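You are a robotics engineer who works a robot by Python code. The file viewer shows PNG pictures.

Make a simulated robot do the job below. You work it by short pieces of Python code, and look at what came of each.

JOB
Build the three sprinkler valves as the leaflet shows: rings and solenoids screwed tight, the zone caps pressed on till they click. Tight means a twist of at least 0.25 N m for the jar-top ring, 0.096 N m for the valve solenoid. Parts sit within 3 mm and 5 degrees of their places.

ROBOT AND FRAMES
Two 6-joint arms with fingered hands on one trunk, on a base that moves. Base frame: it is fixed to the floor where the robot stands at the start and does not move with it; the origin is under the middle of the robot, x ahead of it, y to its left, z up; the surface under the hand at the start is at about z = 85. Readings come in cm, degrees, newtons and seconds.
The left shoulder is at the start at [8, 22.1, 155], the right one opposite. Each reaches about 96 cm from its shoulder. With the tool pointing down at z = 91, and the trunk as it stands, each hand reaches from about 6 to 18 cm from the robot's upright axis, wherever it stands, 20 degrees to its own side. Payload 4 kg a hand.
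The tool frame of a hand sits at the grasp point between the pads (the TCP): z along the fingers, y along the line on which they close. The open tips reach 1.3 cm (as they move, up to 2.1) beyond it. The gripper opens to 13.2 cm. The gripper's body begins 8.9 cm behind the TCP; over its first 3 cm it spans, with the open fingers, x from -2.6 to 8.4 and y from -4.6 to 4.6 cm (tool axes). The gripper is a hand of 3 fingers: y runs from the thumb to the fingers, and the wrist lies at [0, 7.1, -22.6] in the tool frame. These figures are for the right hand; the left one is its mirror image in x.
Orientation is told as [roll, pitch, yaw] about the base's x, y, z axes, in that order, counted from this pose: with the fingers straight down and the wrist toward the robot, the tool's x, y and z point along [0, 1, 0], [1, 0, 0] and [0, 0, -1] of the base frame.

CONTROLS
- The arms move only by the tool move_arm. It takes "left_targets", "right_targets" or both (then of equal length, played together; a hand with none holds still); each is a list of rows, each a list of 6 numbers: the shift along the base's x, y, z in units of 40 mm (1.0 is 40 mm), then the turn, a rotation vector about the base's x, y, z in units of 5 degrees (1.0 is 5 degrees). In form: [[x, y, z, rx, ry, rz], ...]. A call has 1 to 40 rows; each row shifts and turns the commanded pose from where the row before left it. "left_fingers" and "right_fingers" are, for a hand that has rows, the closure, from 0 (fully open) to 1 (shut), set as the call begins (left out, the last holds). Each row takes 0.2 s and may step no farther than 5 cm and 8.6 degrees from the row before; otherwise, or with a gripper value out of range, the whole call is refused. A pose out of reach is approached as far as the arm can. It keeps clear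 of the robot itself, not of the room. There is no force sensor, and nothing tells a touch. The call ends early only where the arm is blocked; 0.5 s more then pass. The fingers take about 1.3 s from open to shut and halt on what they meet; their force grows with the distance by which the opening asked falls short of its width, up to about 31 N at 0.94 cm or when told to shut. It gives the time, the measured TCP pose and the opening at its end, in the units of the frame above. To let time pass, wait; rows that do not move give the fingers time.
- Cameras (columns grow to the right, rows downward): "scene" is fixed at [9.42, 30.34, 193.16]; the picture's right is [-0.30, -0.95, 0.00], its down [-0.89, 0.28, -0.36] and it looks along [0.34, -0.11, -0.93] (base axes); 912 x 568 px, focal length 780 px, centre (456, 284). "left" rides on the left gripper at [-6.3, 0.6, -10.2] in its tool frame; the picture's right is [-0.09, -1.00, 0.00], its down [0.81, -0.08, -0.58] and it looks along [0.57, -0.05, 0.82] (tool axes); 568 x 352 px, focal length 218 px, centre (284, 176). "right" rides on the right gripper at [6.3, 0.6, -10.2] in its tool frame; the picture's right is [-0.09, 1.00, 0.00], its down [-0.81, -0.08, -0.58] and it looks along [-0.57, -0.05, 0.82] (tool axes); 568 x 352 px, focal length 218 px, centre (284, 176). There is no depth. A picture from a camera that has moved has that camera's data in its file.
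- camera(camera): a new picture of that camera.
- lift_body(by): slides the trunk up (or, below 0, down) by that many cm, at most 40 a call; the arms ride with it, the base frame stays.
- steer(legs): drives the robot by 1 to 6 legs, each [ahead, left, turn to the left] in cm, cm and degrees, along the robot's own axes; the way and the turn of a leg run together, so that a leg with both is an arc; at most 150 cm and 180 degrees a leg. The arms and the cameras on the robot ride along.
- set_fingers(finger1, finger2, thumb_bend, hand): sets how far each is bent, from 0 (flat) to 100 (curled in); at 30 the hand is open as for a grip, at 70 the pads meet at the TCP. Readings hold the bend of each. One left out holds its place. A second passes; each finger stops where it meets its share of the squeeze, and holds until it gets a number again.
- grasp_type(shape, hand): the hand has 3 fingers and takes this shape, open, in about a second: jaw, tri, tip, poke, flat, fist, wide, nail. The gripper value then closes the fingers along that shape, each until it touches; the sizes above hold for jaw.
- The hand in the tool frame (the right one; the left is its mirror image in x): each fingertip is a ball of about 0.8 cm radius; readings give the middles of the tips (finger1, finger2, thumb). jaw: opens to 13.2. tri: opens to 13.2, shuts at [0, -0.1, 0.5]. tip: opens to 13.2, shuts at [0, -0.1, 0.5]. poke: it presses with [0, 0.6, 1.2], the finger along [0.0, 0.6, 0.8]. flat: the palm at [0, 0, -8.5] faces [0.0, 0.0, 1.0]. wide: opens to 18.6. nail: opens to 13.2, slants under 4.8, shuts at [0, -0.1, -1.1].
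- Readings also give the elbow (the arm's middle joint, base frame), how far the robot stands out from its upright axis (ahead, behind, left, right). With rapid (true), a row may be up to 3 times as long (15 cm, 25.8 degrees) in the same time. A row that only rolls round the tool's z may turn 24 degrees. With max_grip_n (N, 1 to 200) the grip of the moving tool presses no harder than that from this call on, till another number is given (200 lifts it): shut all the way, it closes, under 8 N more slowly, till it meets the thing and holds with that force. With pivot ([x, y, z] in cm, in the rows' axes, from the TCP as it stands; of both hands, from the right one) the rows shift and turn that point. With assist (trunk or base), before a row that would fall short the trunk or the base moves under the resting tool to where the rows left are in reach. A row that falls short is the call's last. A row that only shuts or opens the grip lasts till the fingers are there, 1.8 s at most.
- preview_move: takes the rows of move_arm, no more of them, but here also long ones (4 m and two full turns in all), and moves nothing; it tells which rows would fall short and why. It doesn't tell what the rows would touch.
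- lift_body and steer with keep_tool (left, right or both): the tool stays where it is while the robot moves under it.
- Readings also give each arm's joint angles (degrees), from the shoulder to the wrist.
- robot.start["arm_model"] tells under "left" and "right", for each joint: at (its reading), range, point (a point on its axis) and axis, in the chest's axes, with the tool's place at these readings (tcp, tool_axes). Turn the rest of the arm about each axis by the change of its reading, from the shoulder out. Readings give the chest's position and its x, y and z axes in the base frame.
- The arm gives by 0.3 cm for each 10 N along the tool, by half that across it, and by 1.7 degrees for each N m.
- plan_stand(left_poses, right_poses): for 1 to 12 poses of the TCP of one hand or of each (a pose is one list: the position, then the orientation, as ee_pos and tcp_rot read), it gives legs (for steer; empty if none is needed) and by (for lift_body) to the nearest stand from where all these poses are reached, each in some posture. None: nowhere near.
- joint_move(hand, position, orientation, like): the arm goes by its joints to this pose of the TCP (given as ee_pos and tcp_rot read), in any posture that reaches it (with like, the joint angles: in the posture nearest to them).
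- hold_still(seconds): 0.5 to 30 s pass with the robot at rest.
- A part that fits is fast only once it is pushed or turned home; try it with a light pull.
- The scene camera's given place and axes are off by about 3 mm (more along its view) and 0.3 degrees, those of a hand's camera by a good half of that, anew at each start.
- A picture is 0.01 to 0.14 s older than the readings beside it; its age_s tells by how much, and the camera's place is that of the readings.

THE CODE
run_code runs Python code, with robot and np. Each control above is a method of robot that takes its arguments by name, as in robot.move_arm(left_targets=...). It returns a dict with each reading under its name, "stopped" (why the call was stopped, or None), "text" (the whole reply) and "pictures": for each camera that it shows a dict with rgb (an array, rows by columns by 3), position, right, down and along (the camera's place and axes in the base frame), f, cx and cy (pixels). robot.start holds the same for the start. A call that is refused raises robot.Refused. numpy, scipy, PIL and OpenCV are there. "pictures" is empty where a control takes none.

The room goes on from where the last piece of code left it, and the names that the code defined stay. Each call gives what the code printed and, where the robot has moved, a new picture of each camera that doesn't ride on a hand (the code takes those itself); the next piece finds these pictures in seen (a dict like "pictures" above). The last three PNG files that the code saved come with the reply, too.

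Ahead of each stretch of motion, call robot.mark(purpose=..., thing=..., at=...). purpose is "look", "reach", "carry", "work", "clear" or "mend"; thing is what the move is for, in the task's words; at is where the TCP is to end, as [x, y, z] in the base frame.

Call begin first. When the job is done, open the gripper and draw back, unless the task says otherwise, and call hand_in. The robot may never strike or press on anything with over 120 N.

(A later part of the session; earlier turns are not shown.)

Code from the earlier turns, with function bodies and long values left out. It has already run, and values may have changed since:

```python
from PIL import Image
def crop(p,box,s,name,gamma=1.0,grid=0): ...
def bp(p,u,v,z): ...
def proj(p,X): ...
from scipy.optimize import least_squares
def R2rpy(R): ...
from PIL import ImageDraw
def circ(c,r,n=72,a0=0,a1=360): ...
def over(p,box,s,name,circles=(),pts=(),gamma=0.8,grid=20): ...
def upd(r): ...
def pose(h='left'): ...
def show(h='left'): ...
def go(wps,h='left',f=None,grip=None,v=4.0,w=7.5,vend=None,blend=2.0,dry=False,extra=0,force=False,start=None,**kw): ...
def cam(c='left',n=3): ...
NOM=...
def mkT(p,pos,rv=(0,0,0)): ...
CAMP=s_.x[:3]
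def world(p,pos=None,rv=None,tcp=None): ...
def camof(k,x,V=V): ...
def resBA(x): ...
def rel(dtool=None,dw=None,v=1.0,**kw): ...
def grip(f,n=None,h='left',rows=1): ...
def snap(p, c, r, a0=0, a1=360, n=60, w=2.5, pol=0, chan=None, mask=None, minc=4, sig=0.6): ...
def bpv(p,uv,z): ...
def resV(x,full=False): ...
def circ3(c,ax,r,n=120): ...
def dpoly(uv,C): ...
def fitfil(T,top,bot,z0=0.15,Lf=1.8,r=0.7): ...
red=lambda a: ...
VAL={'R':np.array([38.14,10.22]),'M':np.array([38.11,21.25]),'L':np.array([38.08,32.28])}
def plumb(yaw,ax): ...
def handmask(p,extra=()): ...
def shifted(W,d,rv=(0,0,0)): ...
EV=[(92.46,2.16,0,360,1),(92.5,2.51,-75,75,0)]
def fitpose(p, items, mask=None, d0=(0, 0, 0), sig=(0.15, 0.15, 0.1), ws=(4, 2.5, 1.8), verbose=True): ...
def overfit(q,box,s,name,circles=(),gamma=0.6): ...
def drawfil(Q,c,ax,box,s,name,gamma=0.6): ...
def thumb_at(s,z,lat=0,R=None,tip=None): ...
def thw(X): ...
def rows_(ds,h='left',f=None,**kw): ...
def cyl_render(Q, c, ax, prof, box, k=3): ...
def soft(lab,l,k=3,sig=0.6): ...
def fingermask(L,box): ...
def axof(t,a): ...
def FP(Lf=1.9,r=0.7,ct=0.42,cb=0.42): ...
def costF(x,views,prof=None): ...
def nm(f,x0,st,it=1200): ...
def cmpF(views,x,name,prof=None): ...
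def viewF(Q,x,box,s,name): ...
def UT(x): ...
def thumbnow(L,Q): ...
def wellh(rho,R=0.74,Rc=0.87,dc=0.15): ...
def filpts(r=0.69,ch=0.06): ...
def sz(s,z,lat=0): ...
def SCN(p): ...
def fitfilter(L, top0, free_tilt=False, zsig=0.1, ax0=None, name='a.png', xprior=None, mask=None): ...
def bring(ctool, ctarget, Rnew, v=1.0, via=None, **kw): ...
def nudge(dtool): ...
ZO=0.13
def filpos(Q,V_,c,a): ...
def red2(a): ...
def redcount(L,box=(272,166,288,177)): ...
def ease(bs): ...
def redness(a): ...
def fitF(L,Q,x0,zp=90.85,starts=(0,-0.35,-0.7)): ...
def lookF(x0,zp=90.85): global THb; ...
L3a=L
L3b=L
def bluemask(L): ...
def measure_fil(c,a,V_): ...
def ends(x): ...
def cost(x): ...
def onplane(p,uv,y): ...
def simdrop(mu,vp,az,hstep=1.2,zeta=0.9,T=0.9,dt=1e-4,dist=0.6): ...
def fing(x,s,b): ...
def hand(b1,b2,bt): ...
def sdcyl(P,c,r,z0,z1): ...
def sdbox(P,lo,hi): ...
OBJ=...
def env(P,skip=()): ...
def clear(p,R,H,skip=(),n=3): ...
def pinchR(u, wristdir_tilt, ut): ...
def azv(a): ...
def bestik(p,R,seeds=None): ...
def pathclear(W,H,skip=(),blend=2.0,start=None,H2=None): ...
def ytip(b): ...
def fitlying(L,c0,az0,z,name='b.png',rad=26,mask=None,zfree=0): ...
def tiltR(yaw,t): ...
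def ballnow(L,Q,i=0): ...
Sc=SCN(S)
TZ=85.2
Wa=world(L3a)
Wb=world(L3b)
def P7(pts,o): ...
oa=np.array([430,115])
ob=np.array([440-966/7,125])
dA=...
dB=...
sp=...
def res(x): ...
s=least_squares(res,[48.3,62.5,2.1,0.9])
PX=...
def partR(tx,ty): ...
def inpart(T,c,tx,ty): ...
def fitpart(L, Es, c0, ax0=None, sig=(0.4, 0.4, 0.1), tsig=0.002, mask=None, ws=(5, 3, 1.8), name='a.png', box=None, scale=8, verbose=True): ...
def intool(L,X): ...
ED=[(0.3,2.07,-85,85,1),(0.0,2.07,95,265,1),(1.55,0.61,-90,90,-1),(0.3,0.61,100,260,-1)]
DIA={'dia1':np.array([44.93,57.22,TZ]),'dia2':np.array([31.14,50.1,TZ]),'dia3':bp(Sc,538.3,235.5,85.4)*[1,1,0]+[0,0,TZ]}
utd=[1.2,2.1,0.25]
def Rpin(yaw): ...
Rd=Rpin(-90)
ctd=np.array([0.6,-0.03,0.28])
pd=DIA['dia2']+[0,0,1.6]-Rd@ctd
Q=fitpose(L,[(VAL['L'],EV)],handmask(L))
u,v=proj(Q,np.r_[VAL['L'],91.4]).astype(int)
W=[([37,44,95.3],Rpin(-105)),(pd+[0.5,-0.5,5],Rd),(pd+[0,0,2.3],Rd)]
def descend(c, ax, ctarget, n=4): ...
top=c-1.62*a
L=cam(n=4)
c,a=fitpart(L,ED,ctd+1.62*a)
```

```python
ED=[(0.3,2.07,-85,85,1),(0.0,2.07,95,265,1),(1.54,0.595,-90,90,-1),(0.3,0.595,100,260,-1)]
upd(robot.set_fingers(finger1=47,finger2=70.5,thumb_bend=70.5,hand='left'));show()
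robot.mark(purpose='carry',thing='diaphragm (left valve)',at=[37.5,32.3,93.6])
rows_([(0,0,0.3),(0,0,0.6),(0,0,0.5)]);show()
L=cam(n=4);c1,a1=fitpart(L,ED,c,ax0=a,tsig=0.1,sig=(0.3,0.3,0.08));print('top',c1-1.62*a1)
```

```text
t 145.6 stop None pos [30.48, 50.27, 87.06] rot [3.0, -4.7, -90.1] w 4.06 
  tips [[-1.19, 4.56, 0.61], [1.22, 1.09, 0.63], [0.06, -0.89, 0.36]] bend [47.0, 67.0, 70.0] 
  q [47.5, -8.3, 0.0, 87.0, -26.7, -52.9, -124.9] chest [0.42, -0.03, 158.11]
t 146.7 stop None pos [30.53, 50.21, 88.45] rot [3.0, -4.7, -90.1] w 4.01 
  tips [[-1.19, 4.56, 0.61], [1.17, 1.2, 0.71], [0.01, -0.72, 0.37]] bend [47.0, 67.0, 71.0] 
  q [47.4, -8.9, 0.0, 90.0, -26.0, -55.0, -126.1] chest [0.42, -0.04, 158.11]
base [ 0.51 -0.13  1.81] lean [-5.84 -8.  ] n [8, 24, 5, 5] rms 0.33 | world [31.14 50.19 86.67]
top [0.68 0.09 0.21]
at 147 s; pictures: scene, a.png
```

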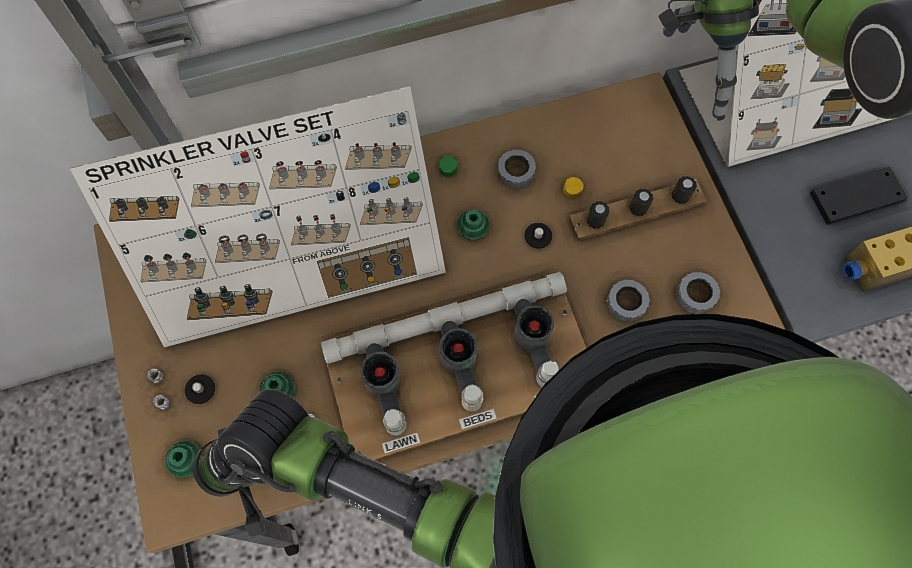

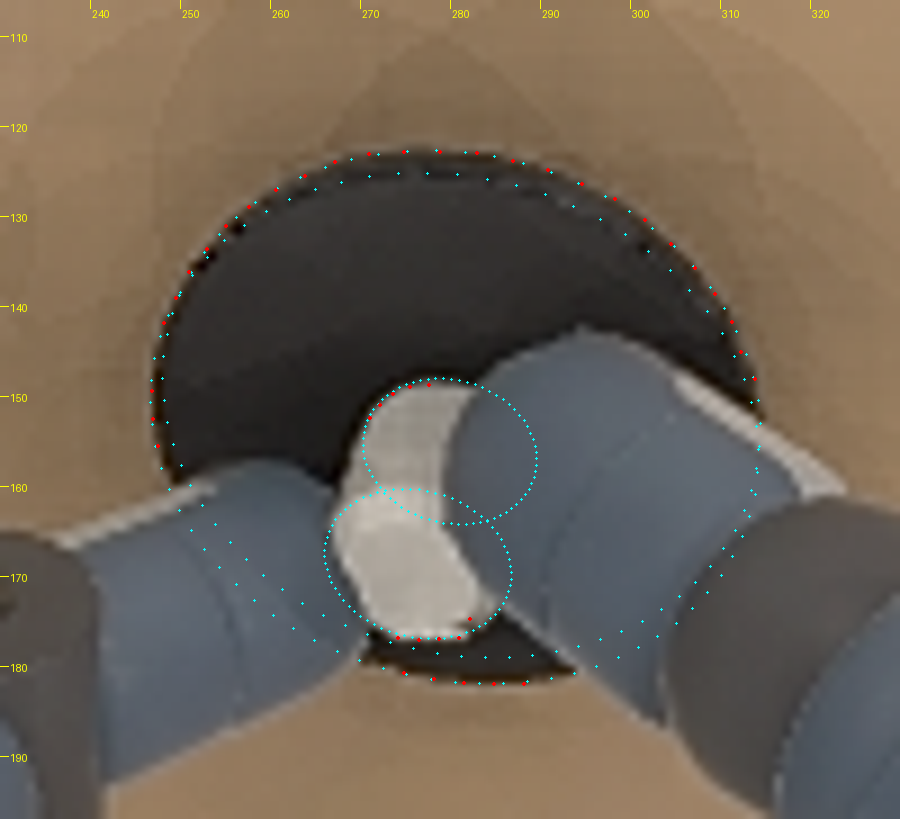

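```python
def partmask(L,c,ax,prof,grow=0.12):
    T=mkT(L,CAMP);lab,_=cyl_render(T,np.array(c),-np.array(ax),[(a-grow,b+grow,r+grow,1) for a,b,r in prof],(0,0,568,352),k=1);return lab>0
PD=[(0,0.3,2.07),(0,1.62,0.6)]
def heldspheres(c,ax,prof):
    Rq=partR(ax[0]/ax[2],ax[1]/ax[2]);o=[]
    for z0,z1,r in prof:
        for z in (z0+0.1,z1-0.1):
            for t in np.arange(0,360,30):o.append(np.r_[c+Rq@(azv(t)*(r-0.1)+[0,0,z]),0.1])
    return np.array(o)
def report(Q,c,ax,V_):
    b=Q['tcp']+Q['R']@c-np.r_[VAL[V_],0];u=-Q['R']@ax;print('base rel. axis',b,'tilt x,y deg',np.degrees(u[:2]).round(1));return b
a1=np.array([np.tan(np.radians(-5)),np.tan(np.radians(-7.5)),1]);a1/=np.linalg.norm(a1)
Rv=plumb(-88,a1);tg=np.r_[VAL['L'],93.7+ZO]-Rv@c1-[0.08,0,0]
p,R=pose();W=[(p+[0.7,-1.5,5.5],R),([35.5,39,97],Rv),(tg+[-0.3,0.8,0.9],Rv),(tg,Rv)]
pathclear(W,np.r_[hand(47,68,70),heldspheres(c1,a1,PD)],skip=('dia2',))
go(W,v=3,blend=1.5,vend=0.4);show()
L=cam(n=5);m=partmask(L,c1,a1,PD)
Q=fitpose(L,[(VAL['L'],EV),(VAL['M'],EV)],handmask(L)|m);overfit(Q,(215,80,345,200),8,'b.png')
c2,a2=fitpart(L,[(0.3,2.07,-85,85,0),(0.0,2.07,95,265,0),(1.54,0.595,-90,90,-1),(0.3,0.595,100,260,-1)],c1,ax0=a1,tsig=0.05,sig=(0.1,0.1,0.05),ws=(2,1.5))
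b=report(Q,c2,a2,'L');b=report(Q,c1,a1,'L')
```

```text
closest ((1.22, 'table', 78), array([30.5, 50.2, 88.4]))
t 149.3 stop None pos [37.39, 32.34, 95.64] rot [4.9, -7.7, -88.5] w 4.01 
  tips [[-1.19, 4.56, 0.61], [1.17, 1.2, 0.71], [0.01, -0.72, 0.37]] bend [47.0, 67.0, 71.0] 
  q [12.7, -15.6, 0.0, 108.3, -31.1, -82.5, -97.7] chest [0.43, -0.07, 158.11]
offset [-0.   -0.03 -0.09] rot [-0.    0.06 -0.12] n [23, 37, 15] rms px 0.37
base [ 0.49 -0.15  1.78] lean [-6.19 -8.19] n [8, 20, 5, 5] rms 0.29 | world [38.04 32.27 93.9 ]
base rel. axis [-0.06 -0.06 93.8 ] tilt x,y deg [ 1.3 -0.4]
base rel. axis [-0.04 -0.08 93.78] tilt x,y deg [0.2 0.2]
at 149 s; pictures: scene, b.png, a.png
```

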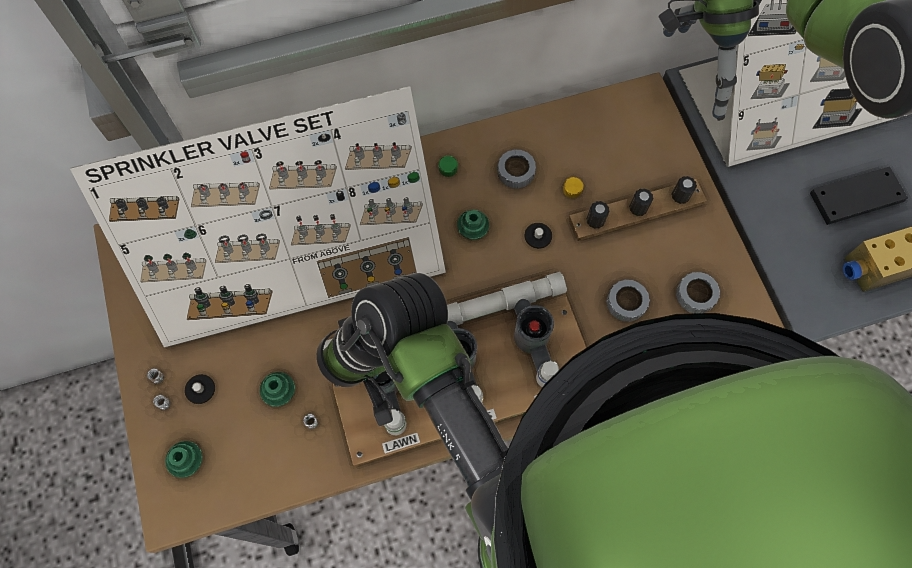

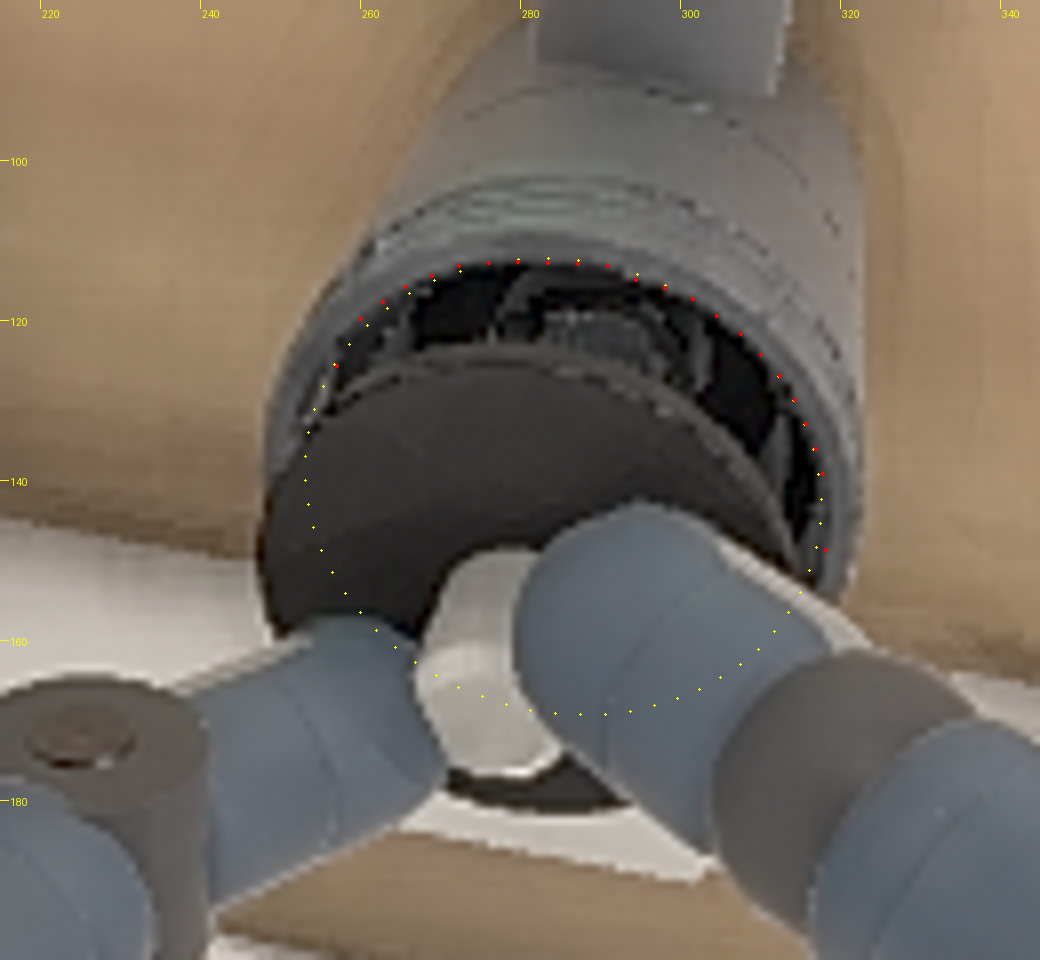

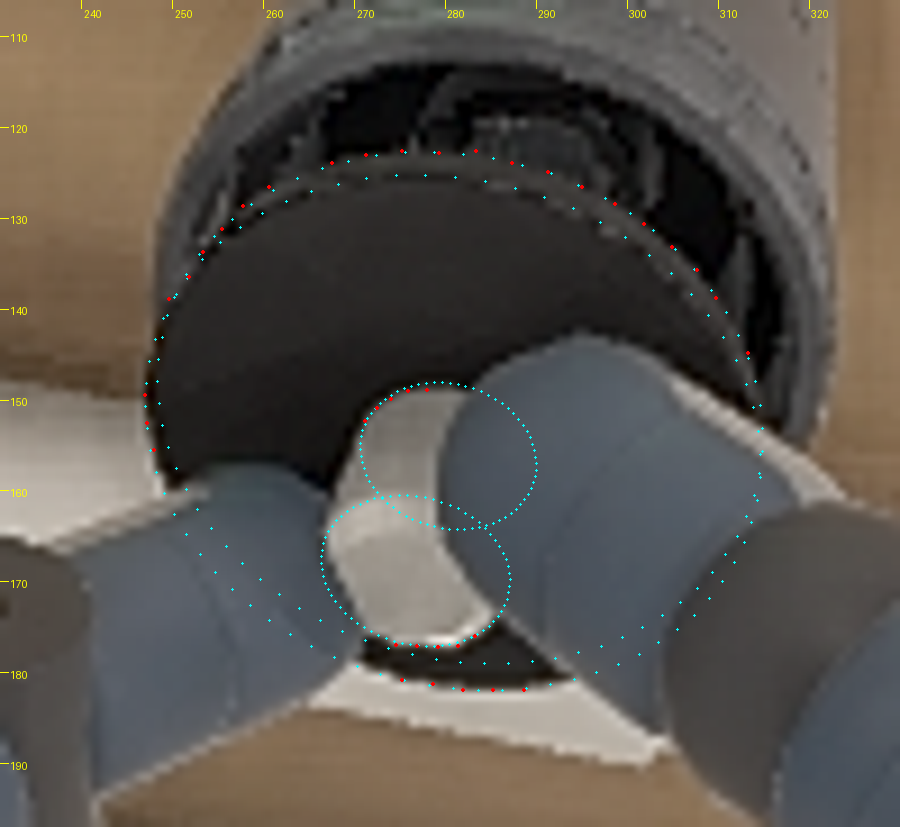

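```python
d=np.array([0.05,0.07,91.8-93.79])
rows_([d*[0.6,0.6,0.25],d*[0.4,0.4,0.25],d*[0,0,0.17],d*[0,0,0.14],d*[0,0,0.11],d*[0,0,0.08]]);show()
L=cam(n=5);m=partmask(L,c2,a2,PD)
Q=fitpose(L,[(VAL['L'],EV),(VAL['M'],EV)],handmask(L)|(m&partmask(L,c2,a2,[(0.4,1.62,1.7)])));overfit(Q,(215,100,345,210),8,'b.png')
c3,a3=fitpart(L,[(0.3,2.07,-85,85,0),(1.54,0.595,-90,90,-1),(0.3,0.595,100,260,-1)],c2,ax0=a2,tsig=0.05,sig=(0.1,0.1,0.05),ws=(2,1.5))
b=report(Q,c3,a3,'L')
```

```text
t 151.0 stop None pos [37.33, 32.4, 93.82] rot [4.9, -7.7, -88.5] w 4.23 
  tips [[-1.19, 4.56, 0.61], [1.14, 1.04, 0.6], [-0.03, -1.19, 0.52]] bend [47.0, 68.0, 70.0] 
  q [12.9, -15.2, 0.0, 104.8, -31.3, -79.7, -96.3] chest [0.29, -0.06, 158.24]
offset [ 0.09  0.   -0.13] rot [-0.1   0.28 -0.09] n [33, 11, 36, 15] rms px 0.25
base [ 0.54 -0.2   1.78] lean [-6.24 -5.66] n [0, 8, 7] rms 0.27 | world [38.02 32.38 92.08]
base rel. axis [-0.03  0.08 91.91] tilt x,y deg [1.6 2.2]
at 151 s; pictures: scene, b.png, a.png
```

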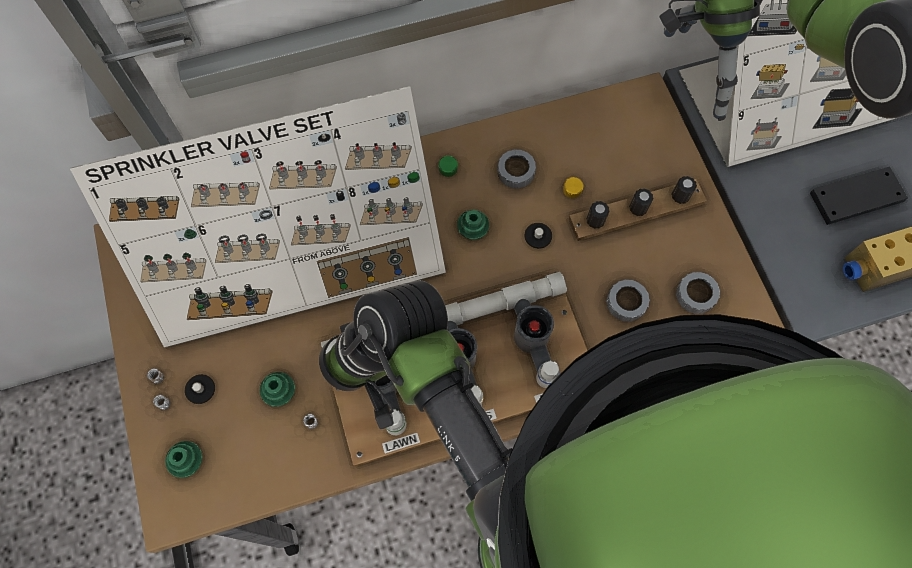

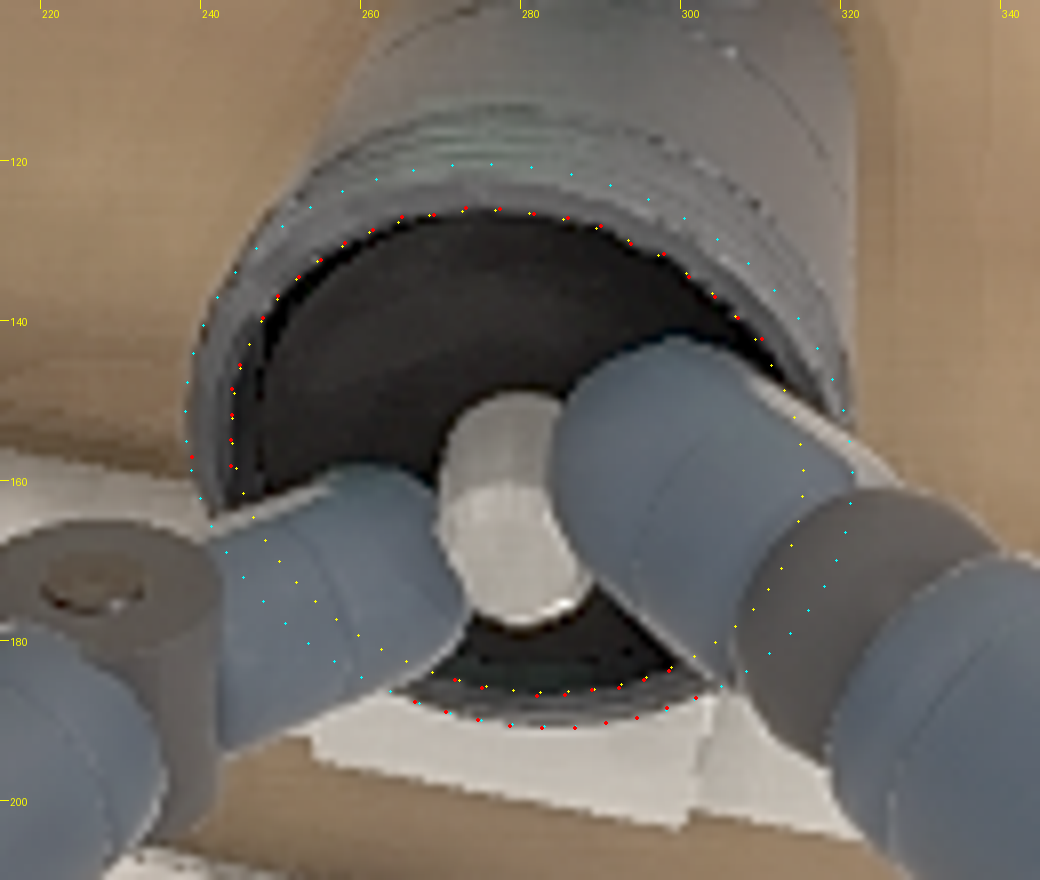

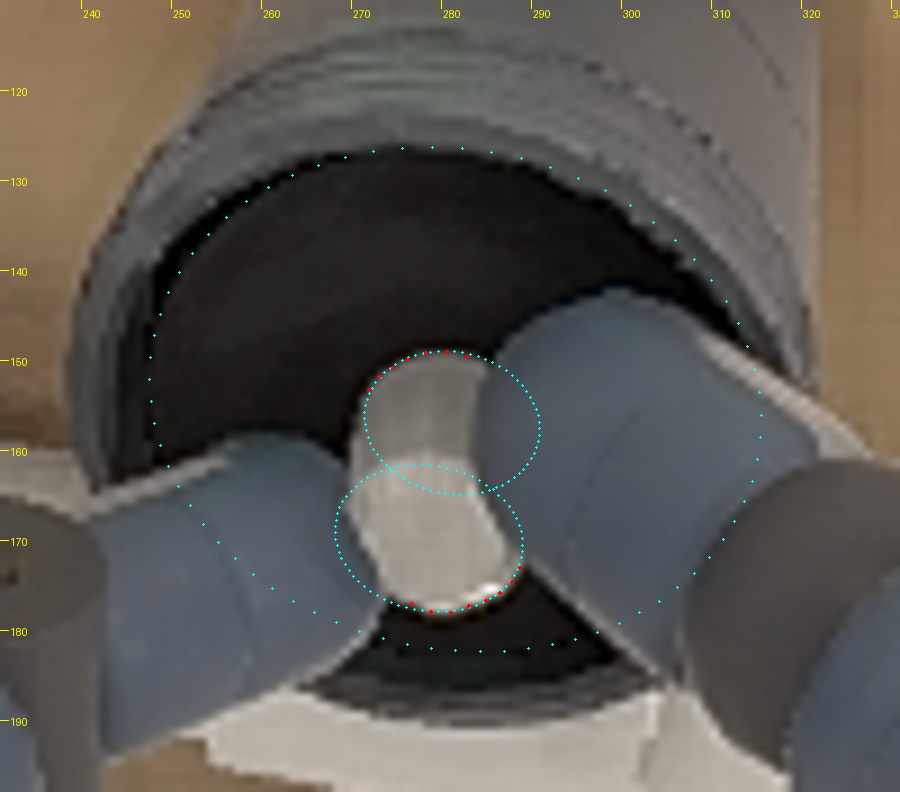

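```python
robot.mark(purpose='clear',thing='diaphragm (left valve)',at=[37.3,32.4,96.3])
upd(robot.set_fingers(finger2=65.5,thumb_bend=68.3,hand='left'));show()
rows_([(0,0.05,0.35),(0,0.05,0.9),(0,0,1.1)]);show()
def seated(L,V_,Es,z0,name='a.png',tsig=0.1,others=None,hide=None):
    m=handmask(L);Q=fitpose(L,[(VAL[k],EV) for k in (others or [V_])],m if hide is None else m|hide,verbose=False)
    c0=Q['R'].T@(np.r_[VAL[V_],z0]-Q['tcp'])
    c,a=fitpart(L,Es,c0,tsig=tsig,sig=(0.15,0.15,0.25),ws=(3,2,1.5),name=name,verbose=False)
    report(Q,c,a,V_);return Q,c,a
L=cam(n=5)
ES=[(1.54,0.595,-90,90,-1),(0.3,0.595,100,260,-1)]
Q,c,a=seated(L,'L',ES,91.5,tsig=0.002)
over(Q,(225,85,345,195),9,'b.png',circles=[(np.r_[VAL['L'],91.8],2.07),(np.r_[VAL['L'],91.8],0.595),(np.r_[VAL['L'],93.04],0.595)],gamma=0.55);
```

```text
t 152.3 stop None pos [37.4, 32.19, 93.92] rot [5.0, -7.7, -88.5] w 4.45 
  tips [[-1.19, 4.56, 0.61], [1.16, 1.5, 0.6], [-0.01, -1.29, 0.59]] bend [47.0, 65.0, 70.0] 
  q [12.9, -15.2, 0.0, 104.9, -31.2, -79.8, -96.3] chest [0.3, -0.08, 158.24]
t 153.6 stop None pos [37.39, 32.46, 95.79] rot [4.9, -7.7, -88.4] w 5.06 
  tips [[-1.19, 4.56, 0.61], [1.25, 1.59, 0.55], [-0.04, -1.99, 0.71]] bend [47.0, 65.0, 66.0] 
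  q [13.1, -15.5, 0.0, 108.7, -30.9, -82.7, -98.3] chest [0.39, 0.03, 158.29]
base rel. axis [ 0.11 -0.02 91.56] tilt x,y deg [ 0. -0.]
at 154 s; pictures: scene, a.png, b.png
```

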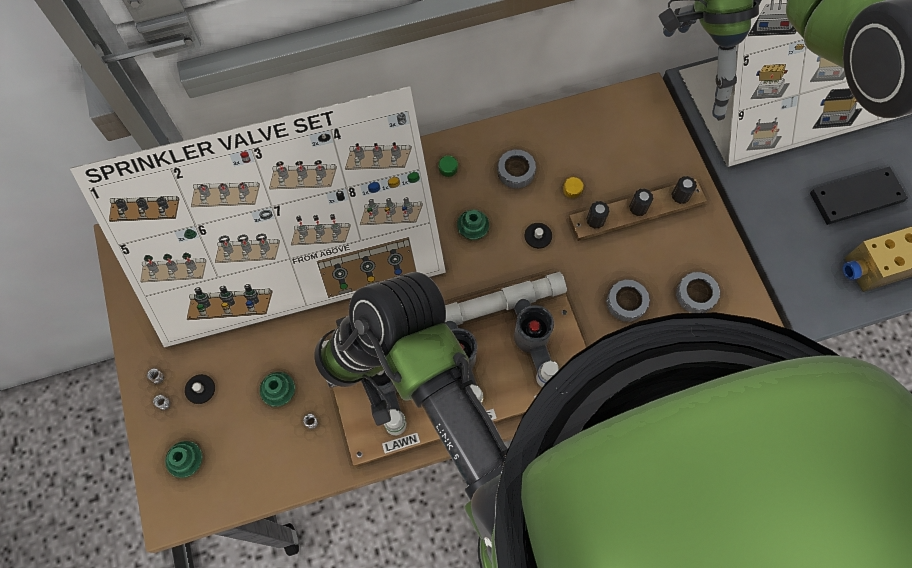

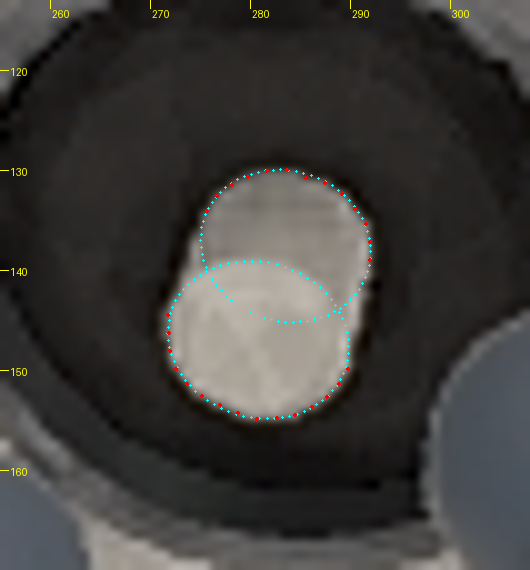

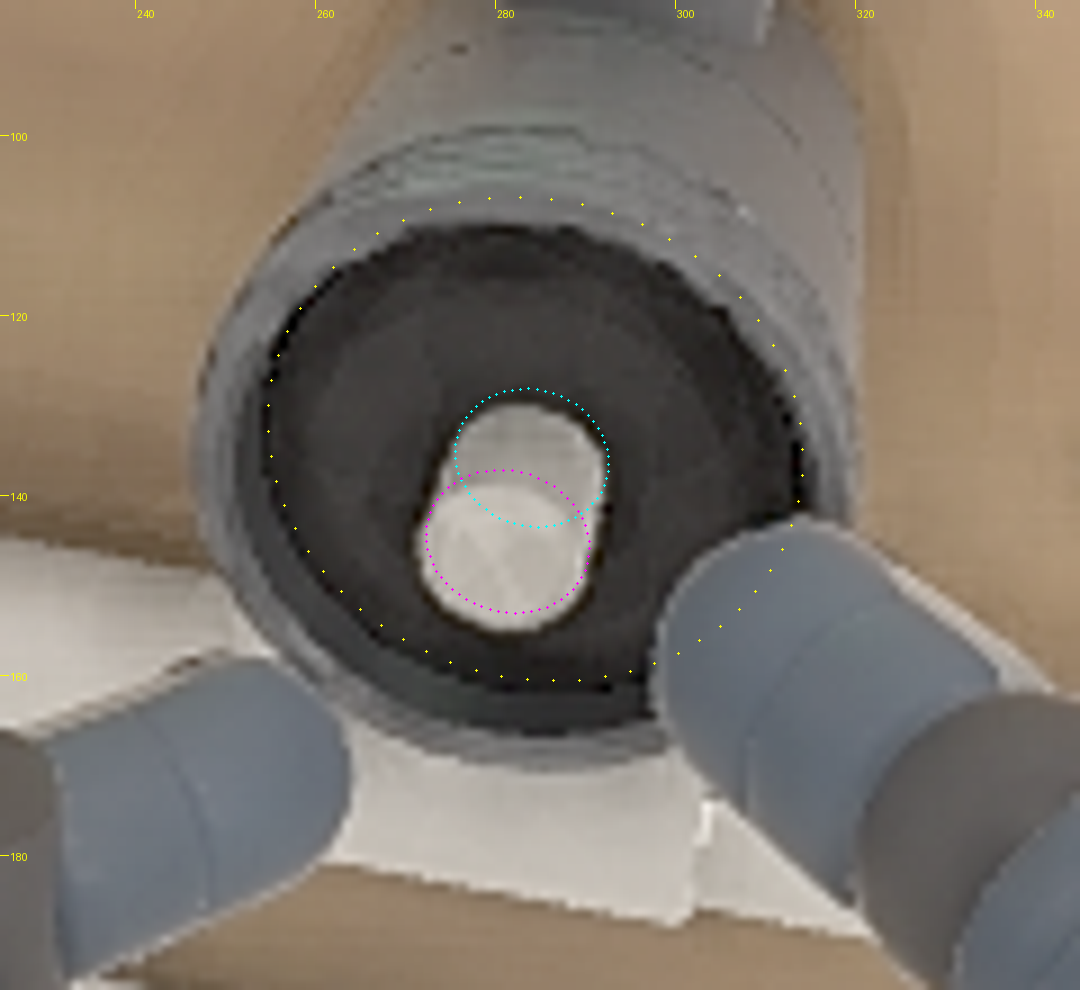

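```python
OBJ.pop('dia2');OBJ['vL']=(tuple(VAL['L']),[(2.6,92.5),(0.6,93.2)])
def pick_dia(key,yaw,via,V_):
    Rd=Rpin(yaw);pd=DIA[key]+[0,0,1.6]-Rd@ctd
    W=via+[(pd+[0,0,5],Rd),(pd+[0,0,2.3],Rd)]
    assert pathclear(W,hand(47,65,65),H2=hand(63,63,63))>0.3
    print('at grasp',clear(pd,Rd,hand(47,63,63),skip=(key,'table')))
    robot.mark(purpose='reach',thing='diaphragm (%s valve)'%V_,at=list(pd.round(1)))
    go(W,f=0.83,v=3.5);show()
    L=cam(n=4);c,a=fitpart(L,ED,intool(L,DIA[key]),name=None)
    assert np.linalg.norm((L['tcp']+L['R']@c-DIA[key])[:2])<0.45
    rows_(descend(c-1.62*a,a,ctd));show()
    L=cam(n=4);c,a=fitpart(L,ED,ctd+1.62*a);print('top',c-1.62*a)
    return c,a
c,a=pick_dia('dia1',-88,[([40,41,96.5],Rpin(-88))],'middle')
```

```text
closest ((1.13, 'dia1', 30), array([44.3, 57.2, 89.4]))
at grasp [(0.08, 'spr2', 34), (2.74, 'spr1', 34), (3.07, 'bon1', 1)]
t 156.7 stop None pos [44.27, 57.29, 89.47] rot [3.0, -5.1, -88.3] w 2.22 
  tips [[-1.16, 1.89, 0.55], [1.22, 1.87, 0.5], [-0.02, -2.02, 0.43]] bend [63.0, 63.0, 64.0] 
  q [40.7, 14.7, 0.0, 64.4, -29.9, -57.2, -116.2] chest [0.45, 0.02, 158.27]
base [ 0.43 -0.37  4.23] lean [-3.01 -5.11] n [15, 25, 15, 13] rms 0.2 | world [44.92 57.3  85.25]
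t 158.0 stop None pos [44.38, 57.33, 87.2] rot [3.0, -5.1, -88.3] w 2.22 
  tips [[-1.16, 1.89, 0.55], [1.22, 1.87, 0.5], [-0.02, -2.02, 0.43]] bend [63.0, 63.0, 64.0] 
  q [40.6, 16.4, 0.0, 57.8, -31.7, -53.0, -113.0] chest [0.44, 0.02, 158.27]
base [ 0.46 -0.2   1.91] lean [-3.01 -5.11] n [14, 16, 15, 13] rms 0.26 | world [44.94 57.38 85.31]
top [ 0.54 -0.06  0.3 ]
at 158 s; pictures: scene, a.png
```

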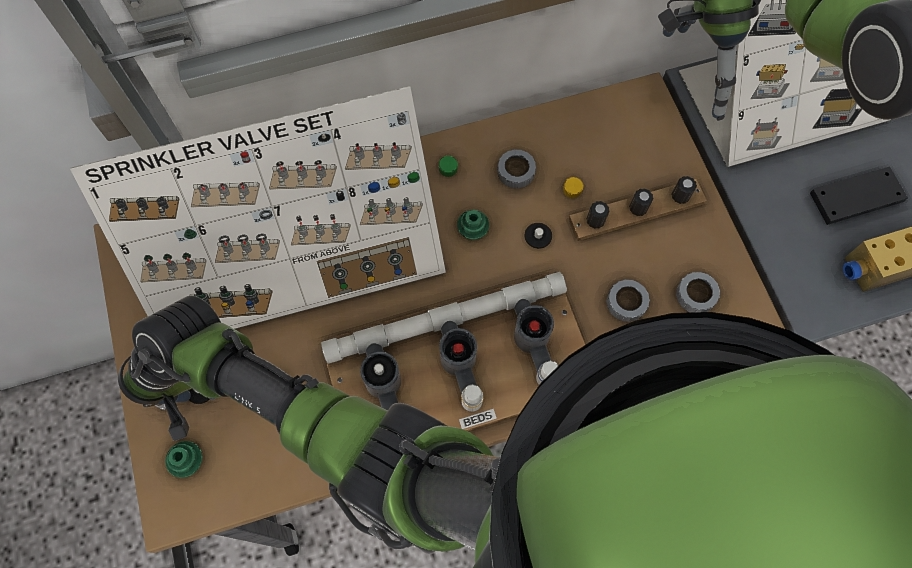

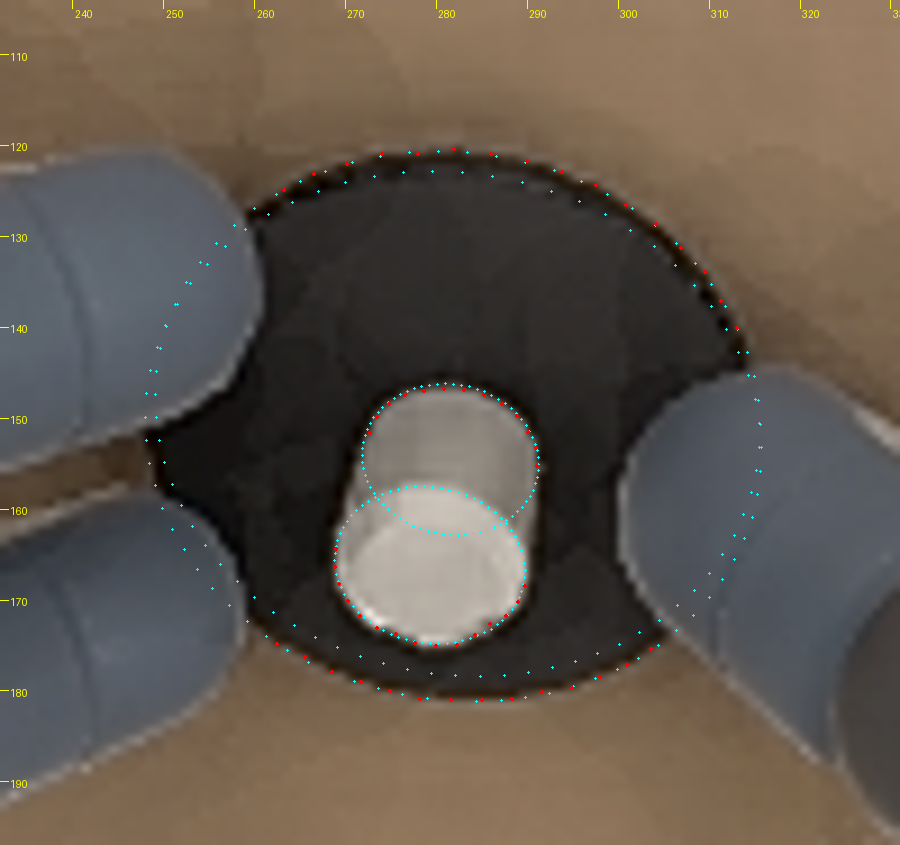

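```python
def grab_dia(c,a,V_,name):
    upd(robot.set_fingers(finger1=47,finger2=70.9,thumb_bend=70.0,hand='left'));show()
    robot.mark(purpose='carry',thing='diaphragm (%s valve)'%name,at=[VAL[V_][0]-0.6,VAL[V_][1],94.0])
    rows_([(0,0,0.3),(0,0,0.7),(0,0,0.6)]);show()
    L=cam(n=4);c1,a1=fitpart(L,ED,c,ax0=a,tsig=0.1,sig=(0.3,0.3,0.08));print('top',c1-1.62*a1)
    return L,c1,a1
L,c1,a1=grab_dia(c,a,'M','middle')
Image.fromarray(L['rgb']).resize((1136,704),Image.BICUBIC).save('l.png')
```

```text
t 159.2 stop None pos [44.38, 57.34, 87.19] rot [3.0, -5.1, -88.3] w 4.08 
  tips [[-1.16, 4.54, 0.48], [1.22, 1.24, 0.75], [-0.03, -0.94, 0.39]] bend [47.0, 67.0, 70.0] 
  q [40.6, 16.4, 0.0, 57.8, -31.7, -53.0, -113.0] chest [0.44, 0.02, 158.27]
t 160.3 stop None pos [44.29, 57.19, 88.67] rot [3.0, -5.0, -88.3] w 3.96 
  tips [[-1.16, 4.54, 0.48], [1.25, 1.32, 0.73], [-0.01, -0.79, 0.46]] bend [47.0, 67.0, 71.0] 
  q [40.5, 15.1, 0.0, 62.5, -30.5, -56.0, -115.0] chest [0.43, 0.0, 158.27]
base [ 0.37 -0.11  1.83] lean [ -7.35 -11.29] n [11, 23, 6, 6] rms 0.24 | world [44.75 57.15 86.86]
top [0.57 0.21 0.25]
at 160 s; pictures: scene, a.png, l.png
```

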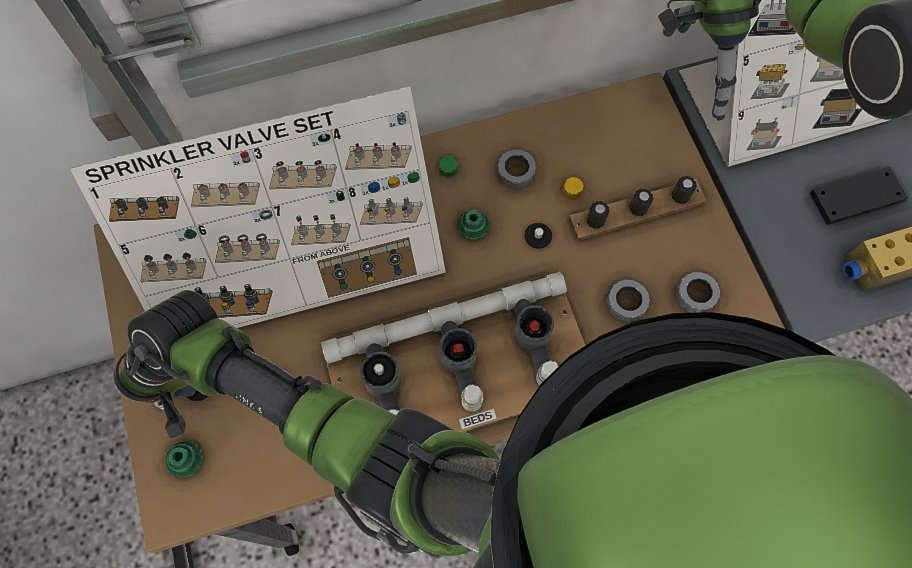

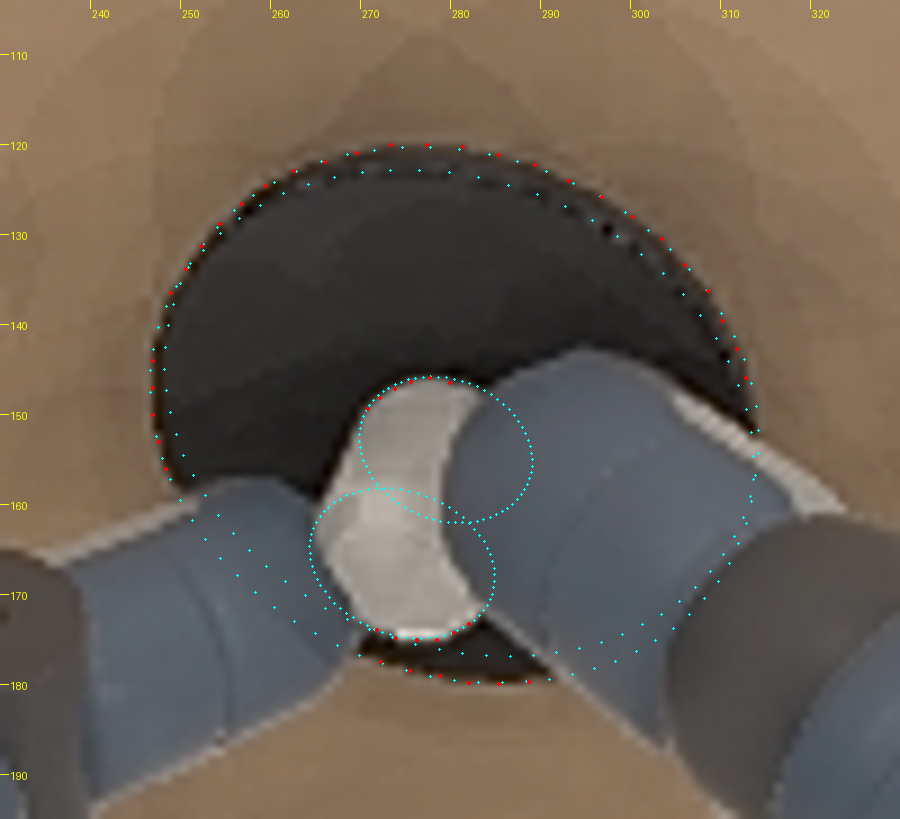

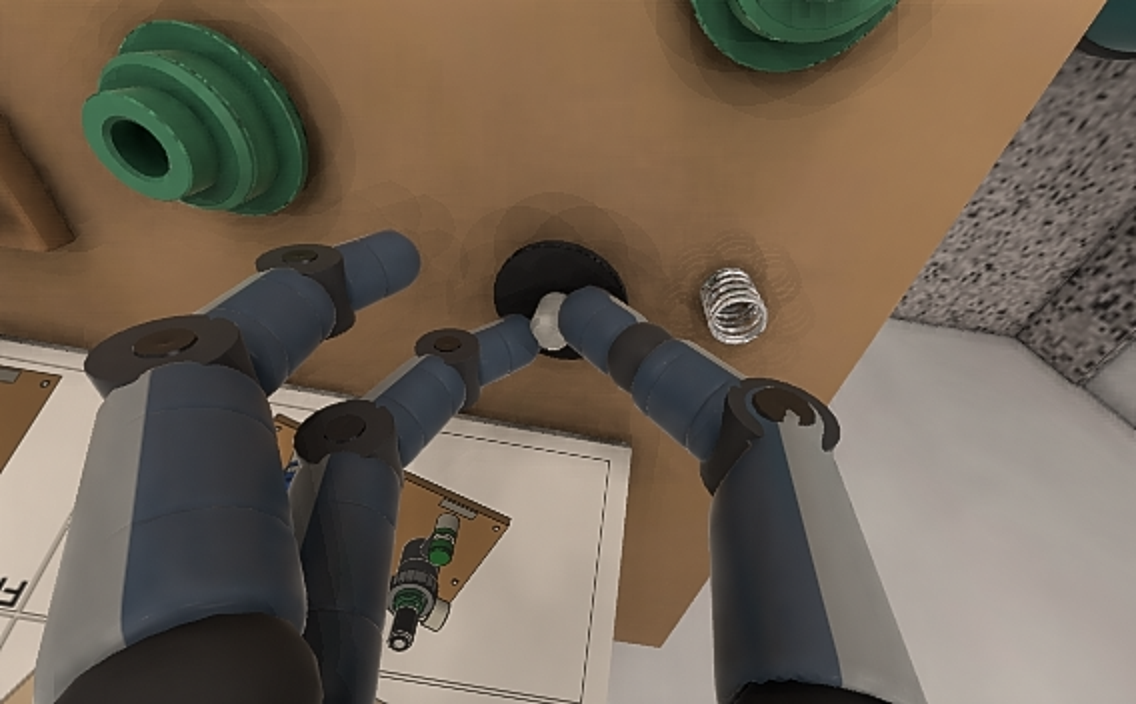

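```python
OBJ.pop('dia1')
EDh=[(0.3,2.07,-85,85,0),(0.0,2.07,95,265,0),(1.54,0.595,-90,90,-1),(0.3,0.595,100,260,-1)]
def leanax(x,y):
    a=np.array([np.tan(np.radians(x)),np.tan(np.radians(y)),1]);return a/np.linalg.norm(a)
def over_dia(V_,others,c1,a1,yaw,via,ah):
    Rv=plumb(yaw,ah);tg=np.r_[VAL[V_],93.7+ZO]-Rv@c1
    p,R=pose();W=[(w,Rv if o is None else o) for w,o in via]+[(tg+(via[-1][0]-tg)*[0.1,0.1,0]+[0,0,0.9],Rv),(tg,Rv)]
    assert pathclear(W,np.r_[hand(47,68,70),heldspheres(c1,a1,PD)],blend=1.5)>0.5
    go(W,v=3.2,blend=1.5,vend=0.4);show()
    L=cam(n=5);m=partmask(L,c1,a1,PD)
    Q=fitpose(L,[(VAL[k],EV) for k in others],handmask(L)|m);overfit(Q,(215,80,345,200),7,'b.png')
    c2,a2=fitpart(L,EDh,c1,ax0=a1,tsig=0.05,sig=(0.1,0.1,0.05),ws=(2,1.5),name=None)
    return report(Q,c2,a2,V_),c2,a2
p,R=pose()
b,c2,a2=over_dia('M',['M','L','R'],c1,a1,-88,[(p+[-0.5,-2.5,5.5],R),(np.array([41.5,38,97.7]),None),(np.array([38.6,28,97.3]),None)],leanax(-5,-7.5))
```

```text
closest ((1.05, 'vM', 78), array([37.6, 21.4, 95.6]))
t 164.2 stop None pos [37.55, 21.29, 95.84] rot [4.9, -7.4, -88.3] w 3.99 
  tips [[-1.16, 4.54, 0.48], [1.25, 1.32, 0.73], [-0.04, -0.82, 0.3]] bend [47.0, 66.0, 71.0] 
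  q [-10.3, -15.5, 0.0, 108.5, -33.0, -95.2, -78.4] chest [0.38, -0.03, 158.26]
offset [ 0.19 -0.03  0.02] rot [-0.05  0.42  0.05] n [22, 58, 24, 39, 17] rms px 0.31
base [ 0.34 -0.12  1.81] lean [ -8.42 -11.75] n [11, 19, 5, 6] rms 0.34 | world [38.04 21.2  94.07]
base rel. axis [ 0.04 -0.09 94.03] tilt x,y deg [ 4.  -4.1]
at 164 s; pictures: scene, b.png
```

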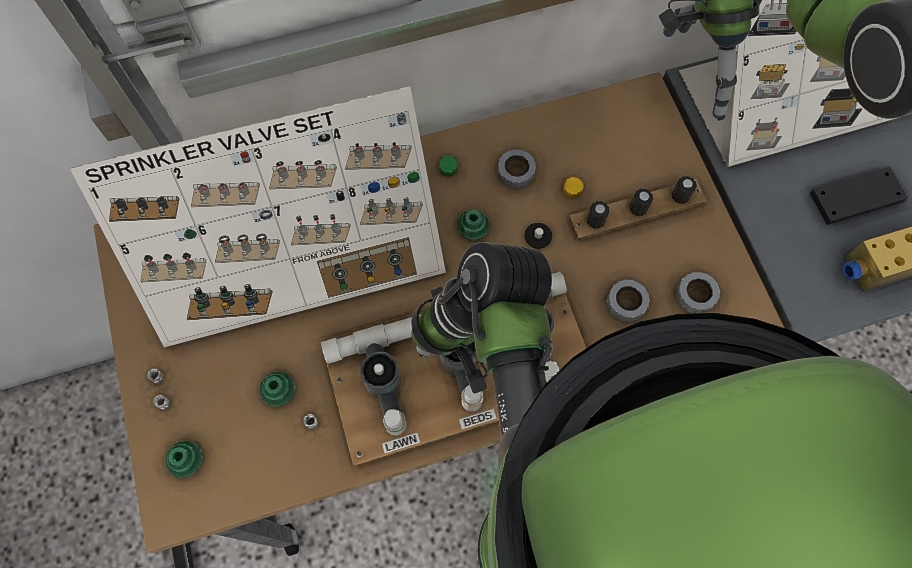

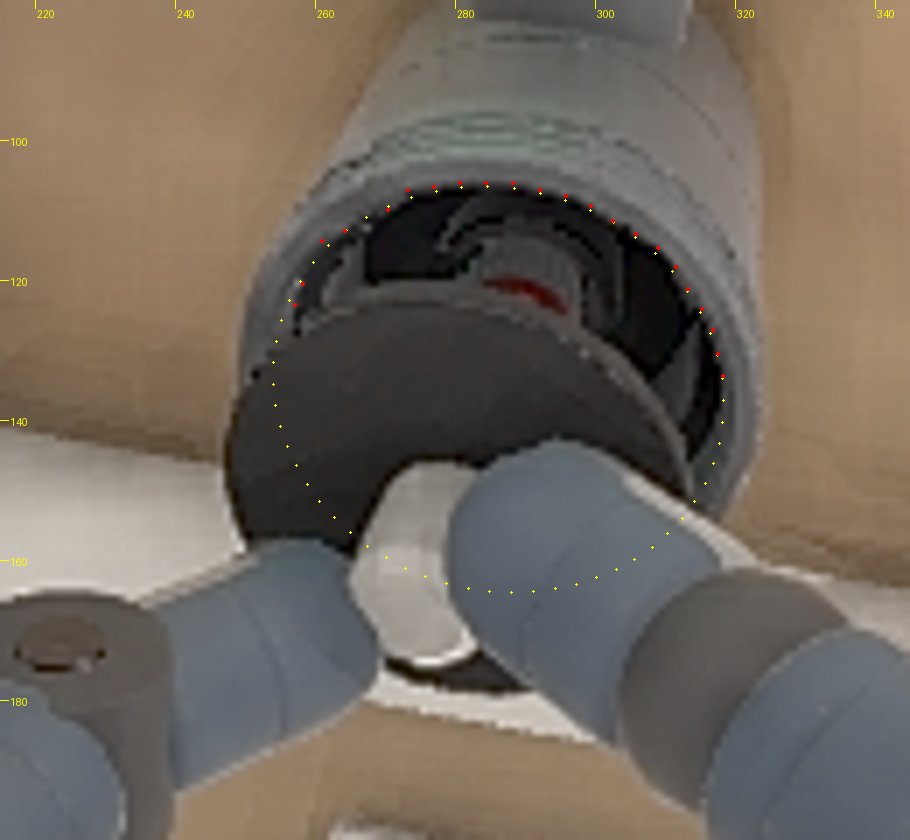

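```python
def in_dia(b,V_,others,c2,a2,z=92.02):
    d=np.array([0,0,z])-b
    rows_([d*[0.6,0.6,0.27],d*[0.4,0.4,0.27],d*[0,0,0.19],d*[0,0,0.16],d*[0,0,0.11]]);show()
    L=cam(n=5)
    Q=fitpose(L,[(VAL[k],EV) for k in others],handmask(L)|partmask(L,c2,a2,[(0.4,1.62,1.7)]));overfit(Q,(215,100,345,210),8,'b.png')
    c3,a3=fitpart(L,[(1.54,0.595,-90,90,-1),(0.3,0.595,100,260,-1)],c2,ax0=a2,tsig=0.05,sig=(0.1,0.1,0.05),ws=(2,1.5),name=None)
    return report(Q,c3,a3,V_)
b=in_dia(b,'M',['M','L','R'],c2,a2)
```

```text
t 165.8 stop None pos [37.33, 21.33, 93.91] rot [4.9, -7.4, -88.3] w 4.02 
  tips [[-1.16, 4.54, 0.48], [1.25, 1.2, 0.68], [0.0, -0.86, 0.39]] bend [47.0, 67.0, 70.0] 
  q [-10.0, -15.5, 0.0, 105.2, -32.8, -92.3, -76.9] chest [0.28, -0.04, 158.19]
offset [ 0.09  0.05 -0.  ] rot [-0.07  0.32  0.03] n [23, 2, 59, 21, 36, 14] rms px 0.3
base [ 0.35 -0.08  1.81] lean [ -8.45 -12.39] n [5, 0] rms 0.1 | world [37.84 21.19 92.14]
base rel. axis [-0.24 -0.02 92.1 ] tilt x,y deg [ 3.9 -4.7]
at 166 s; pictures: scene, b.png
```

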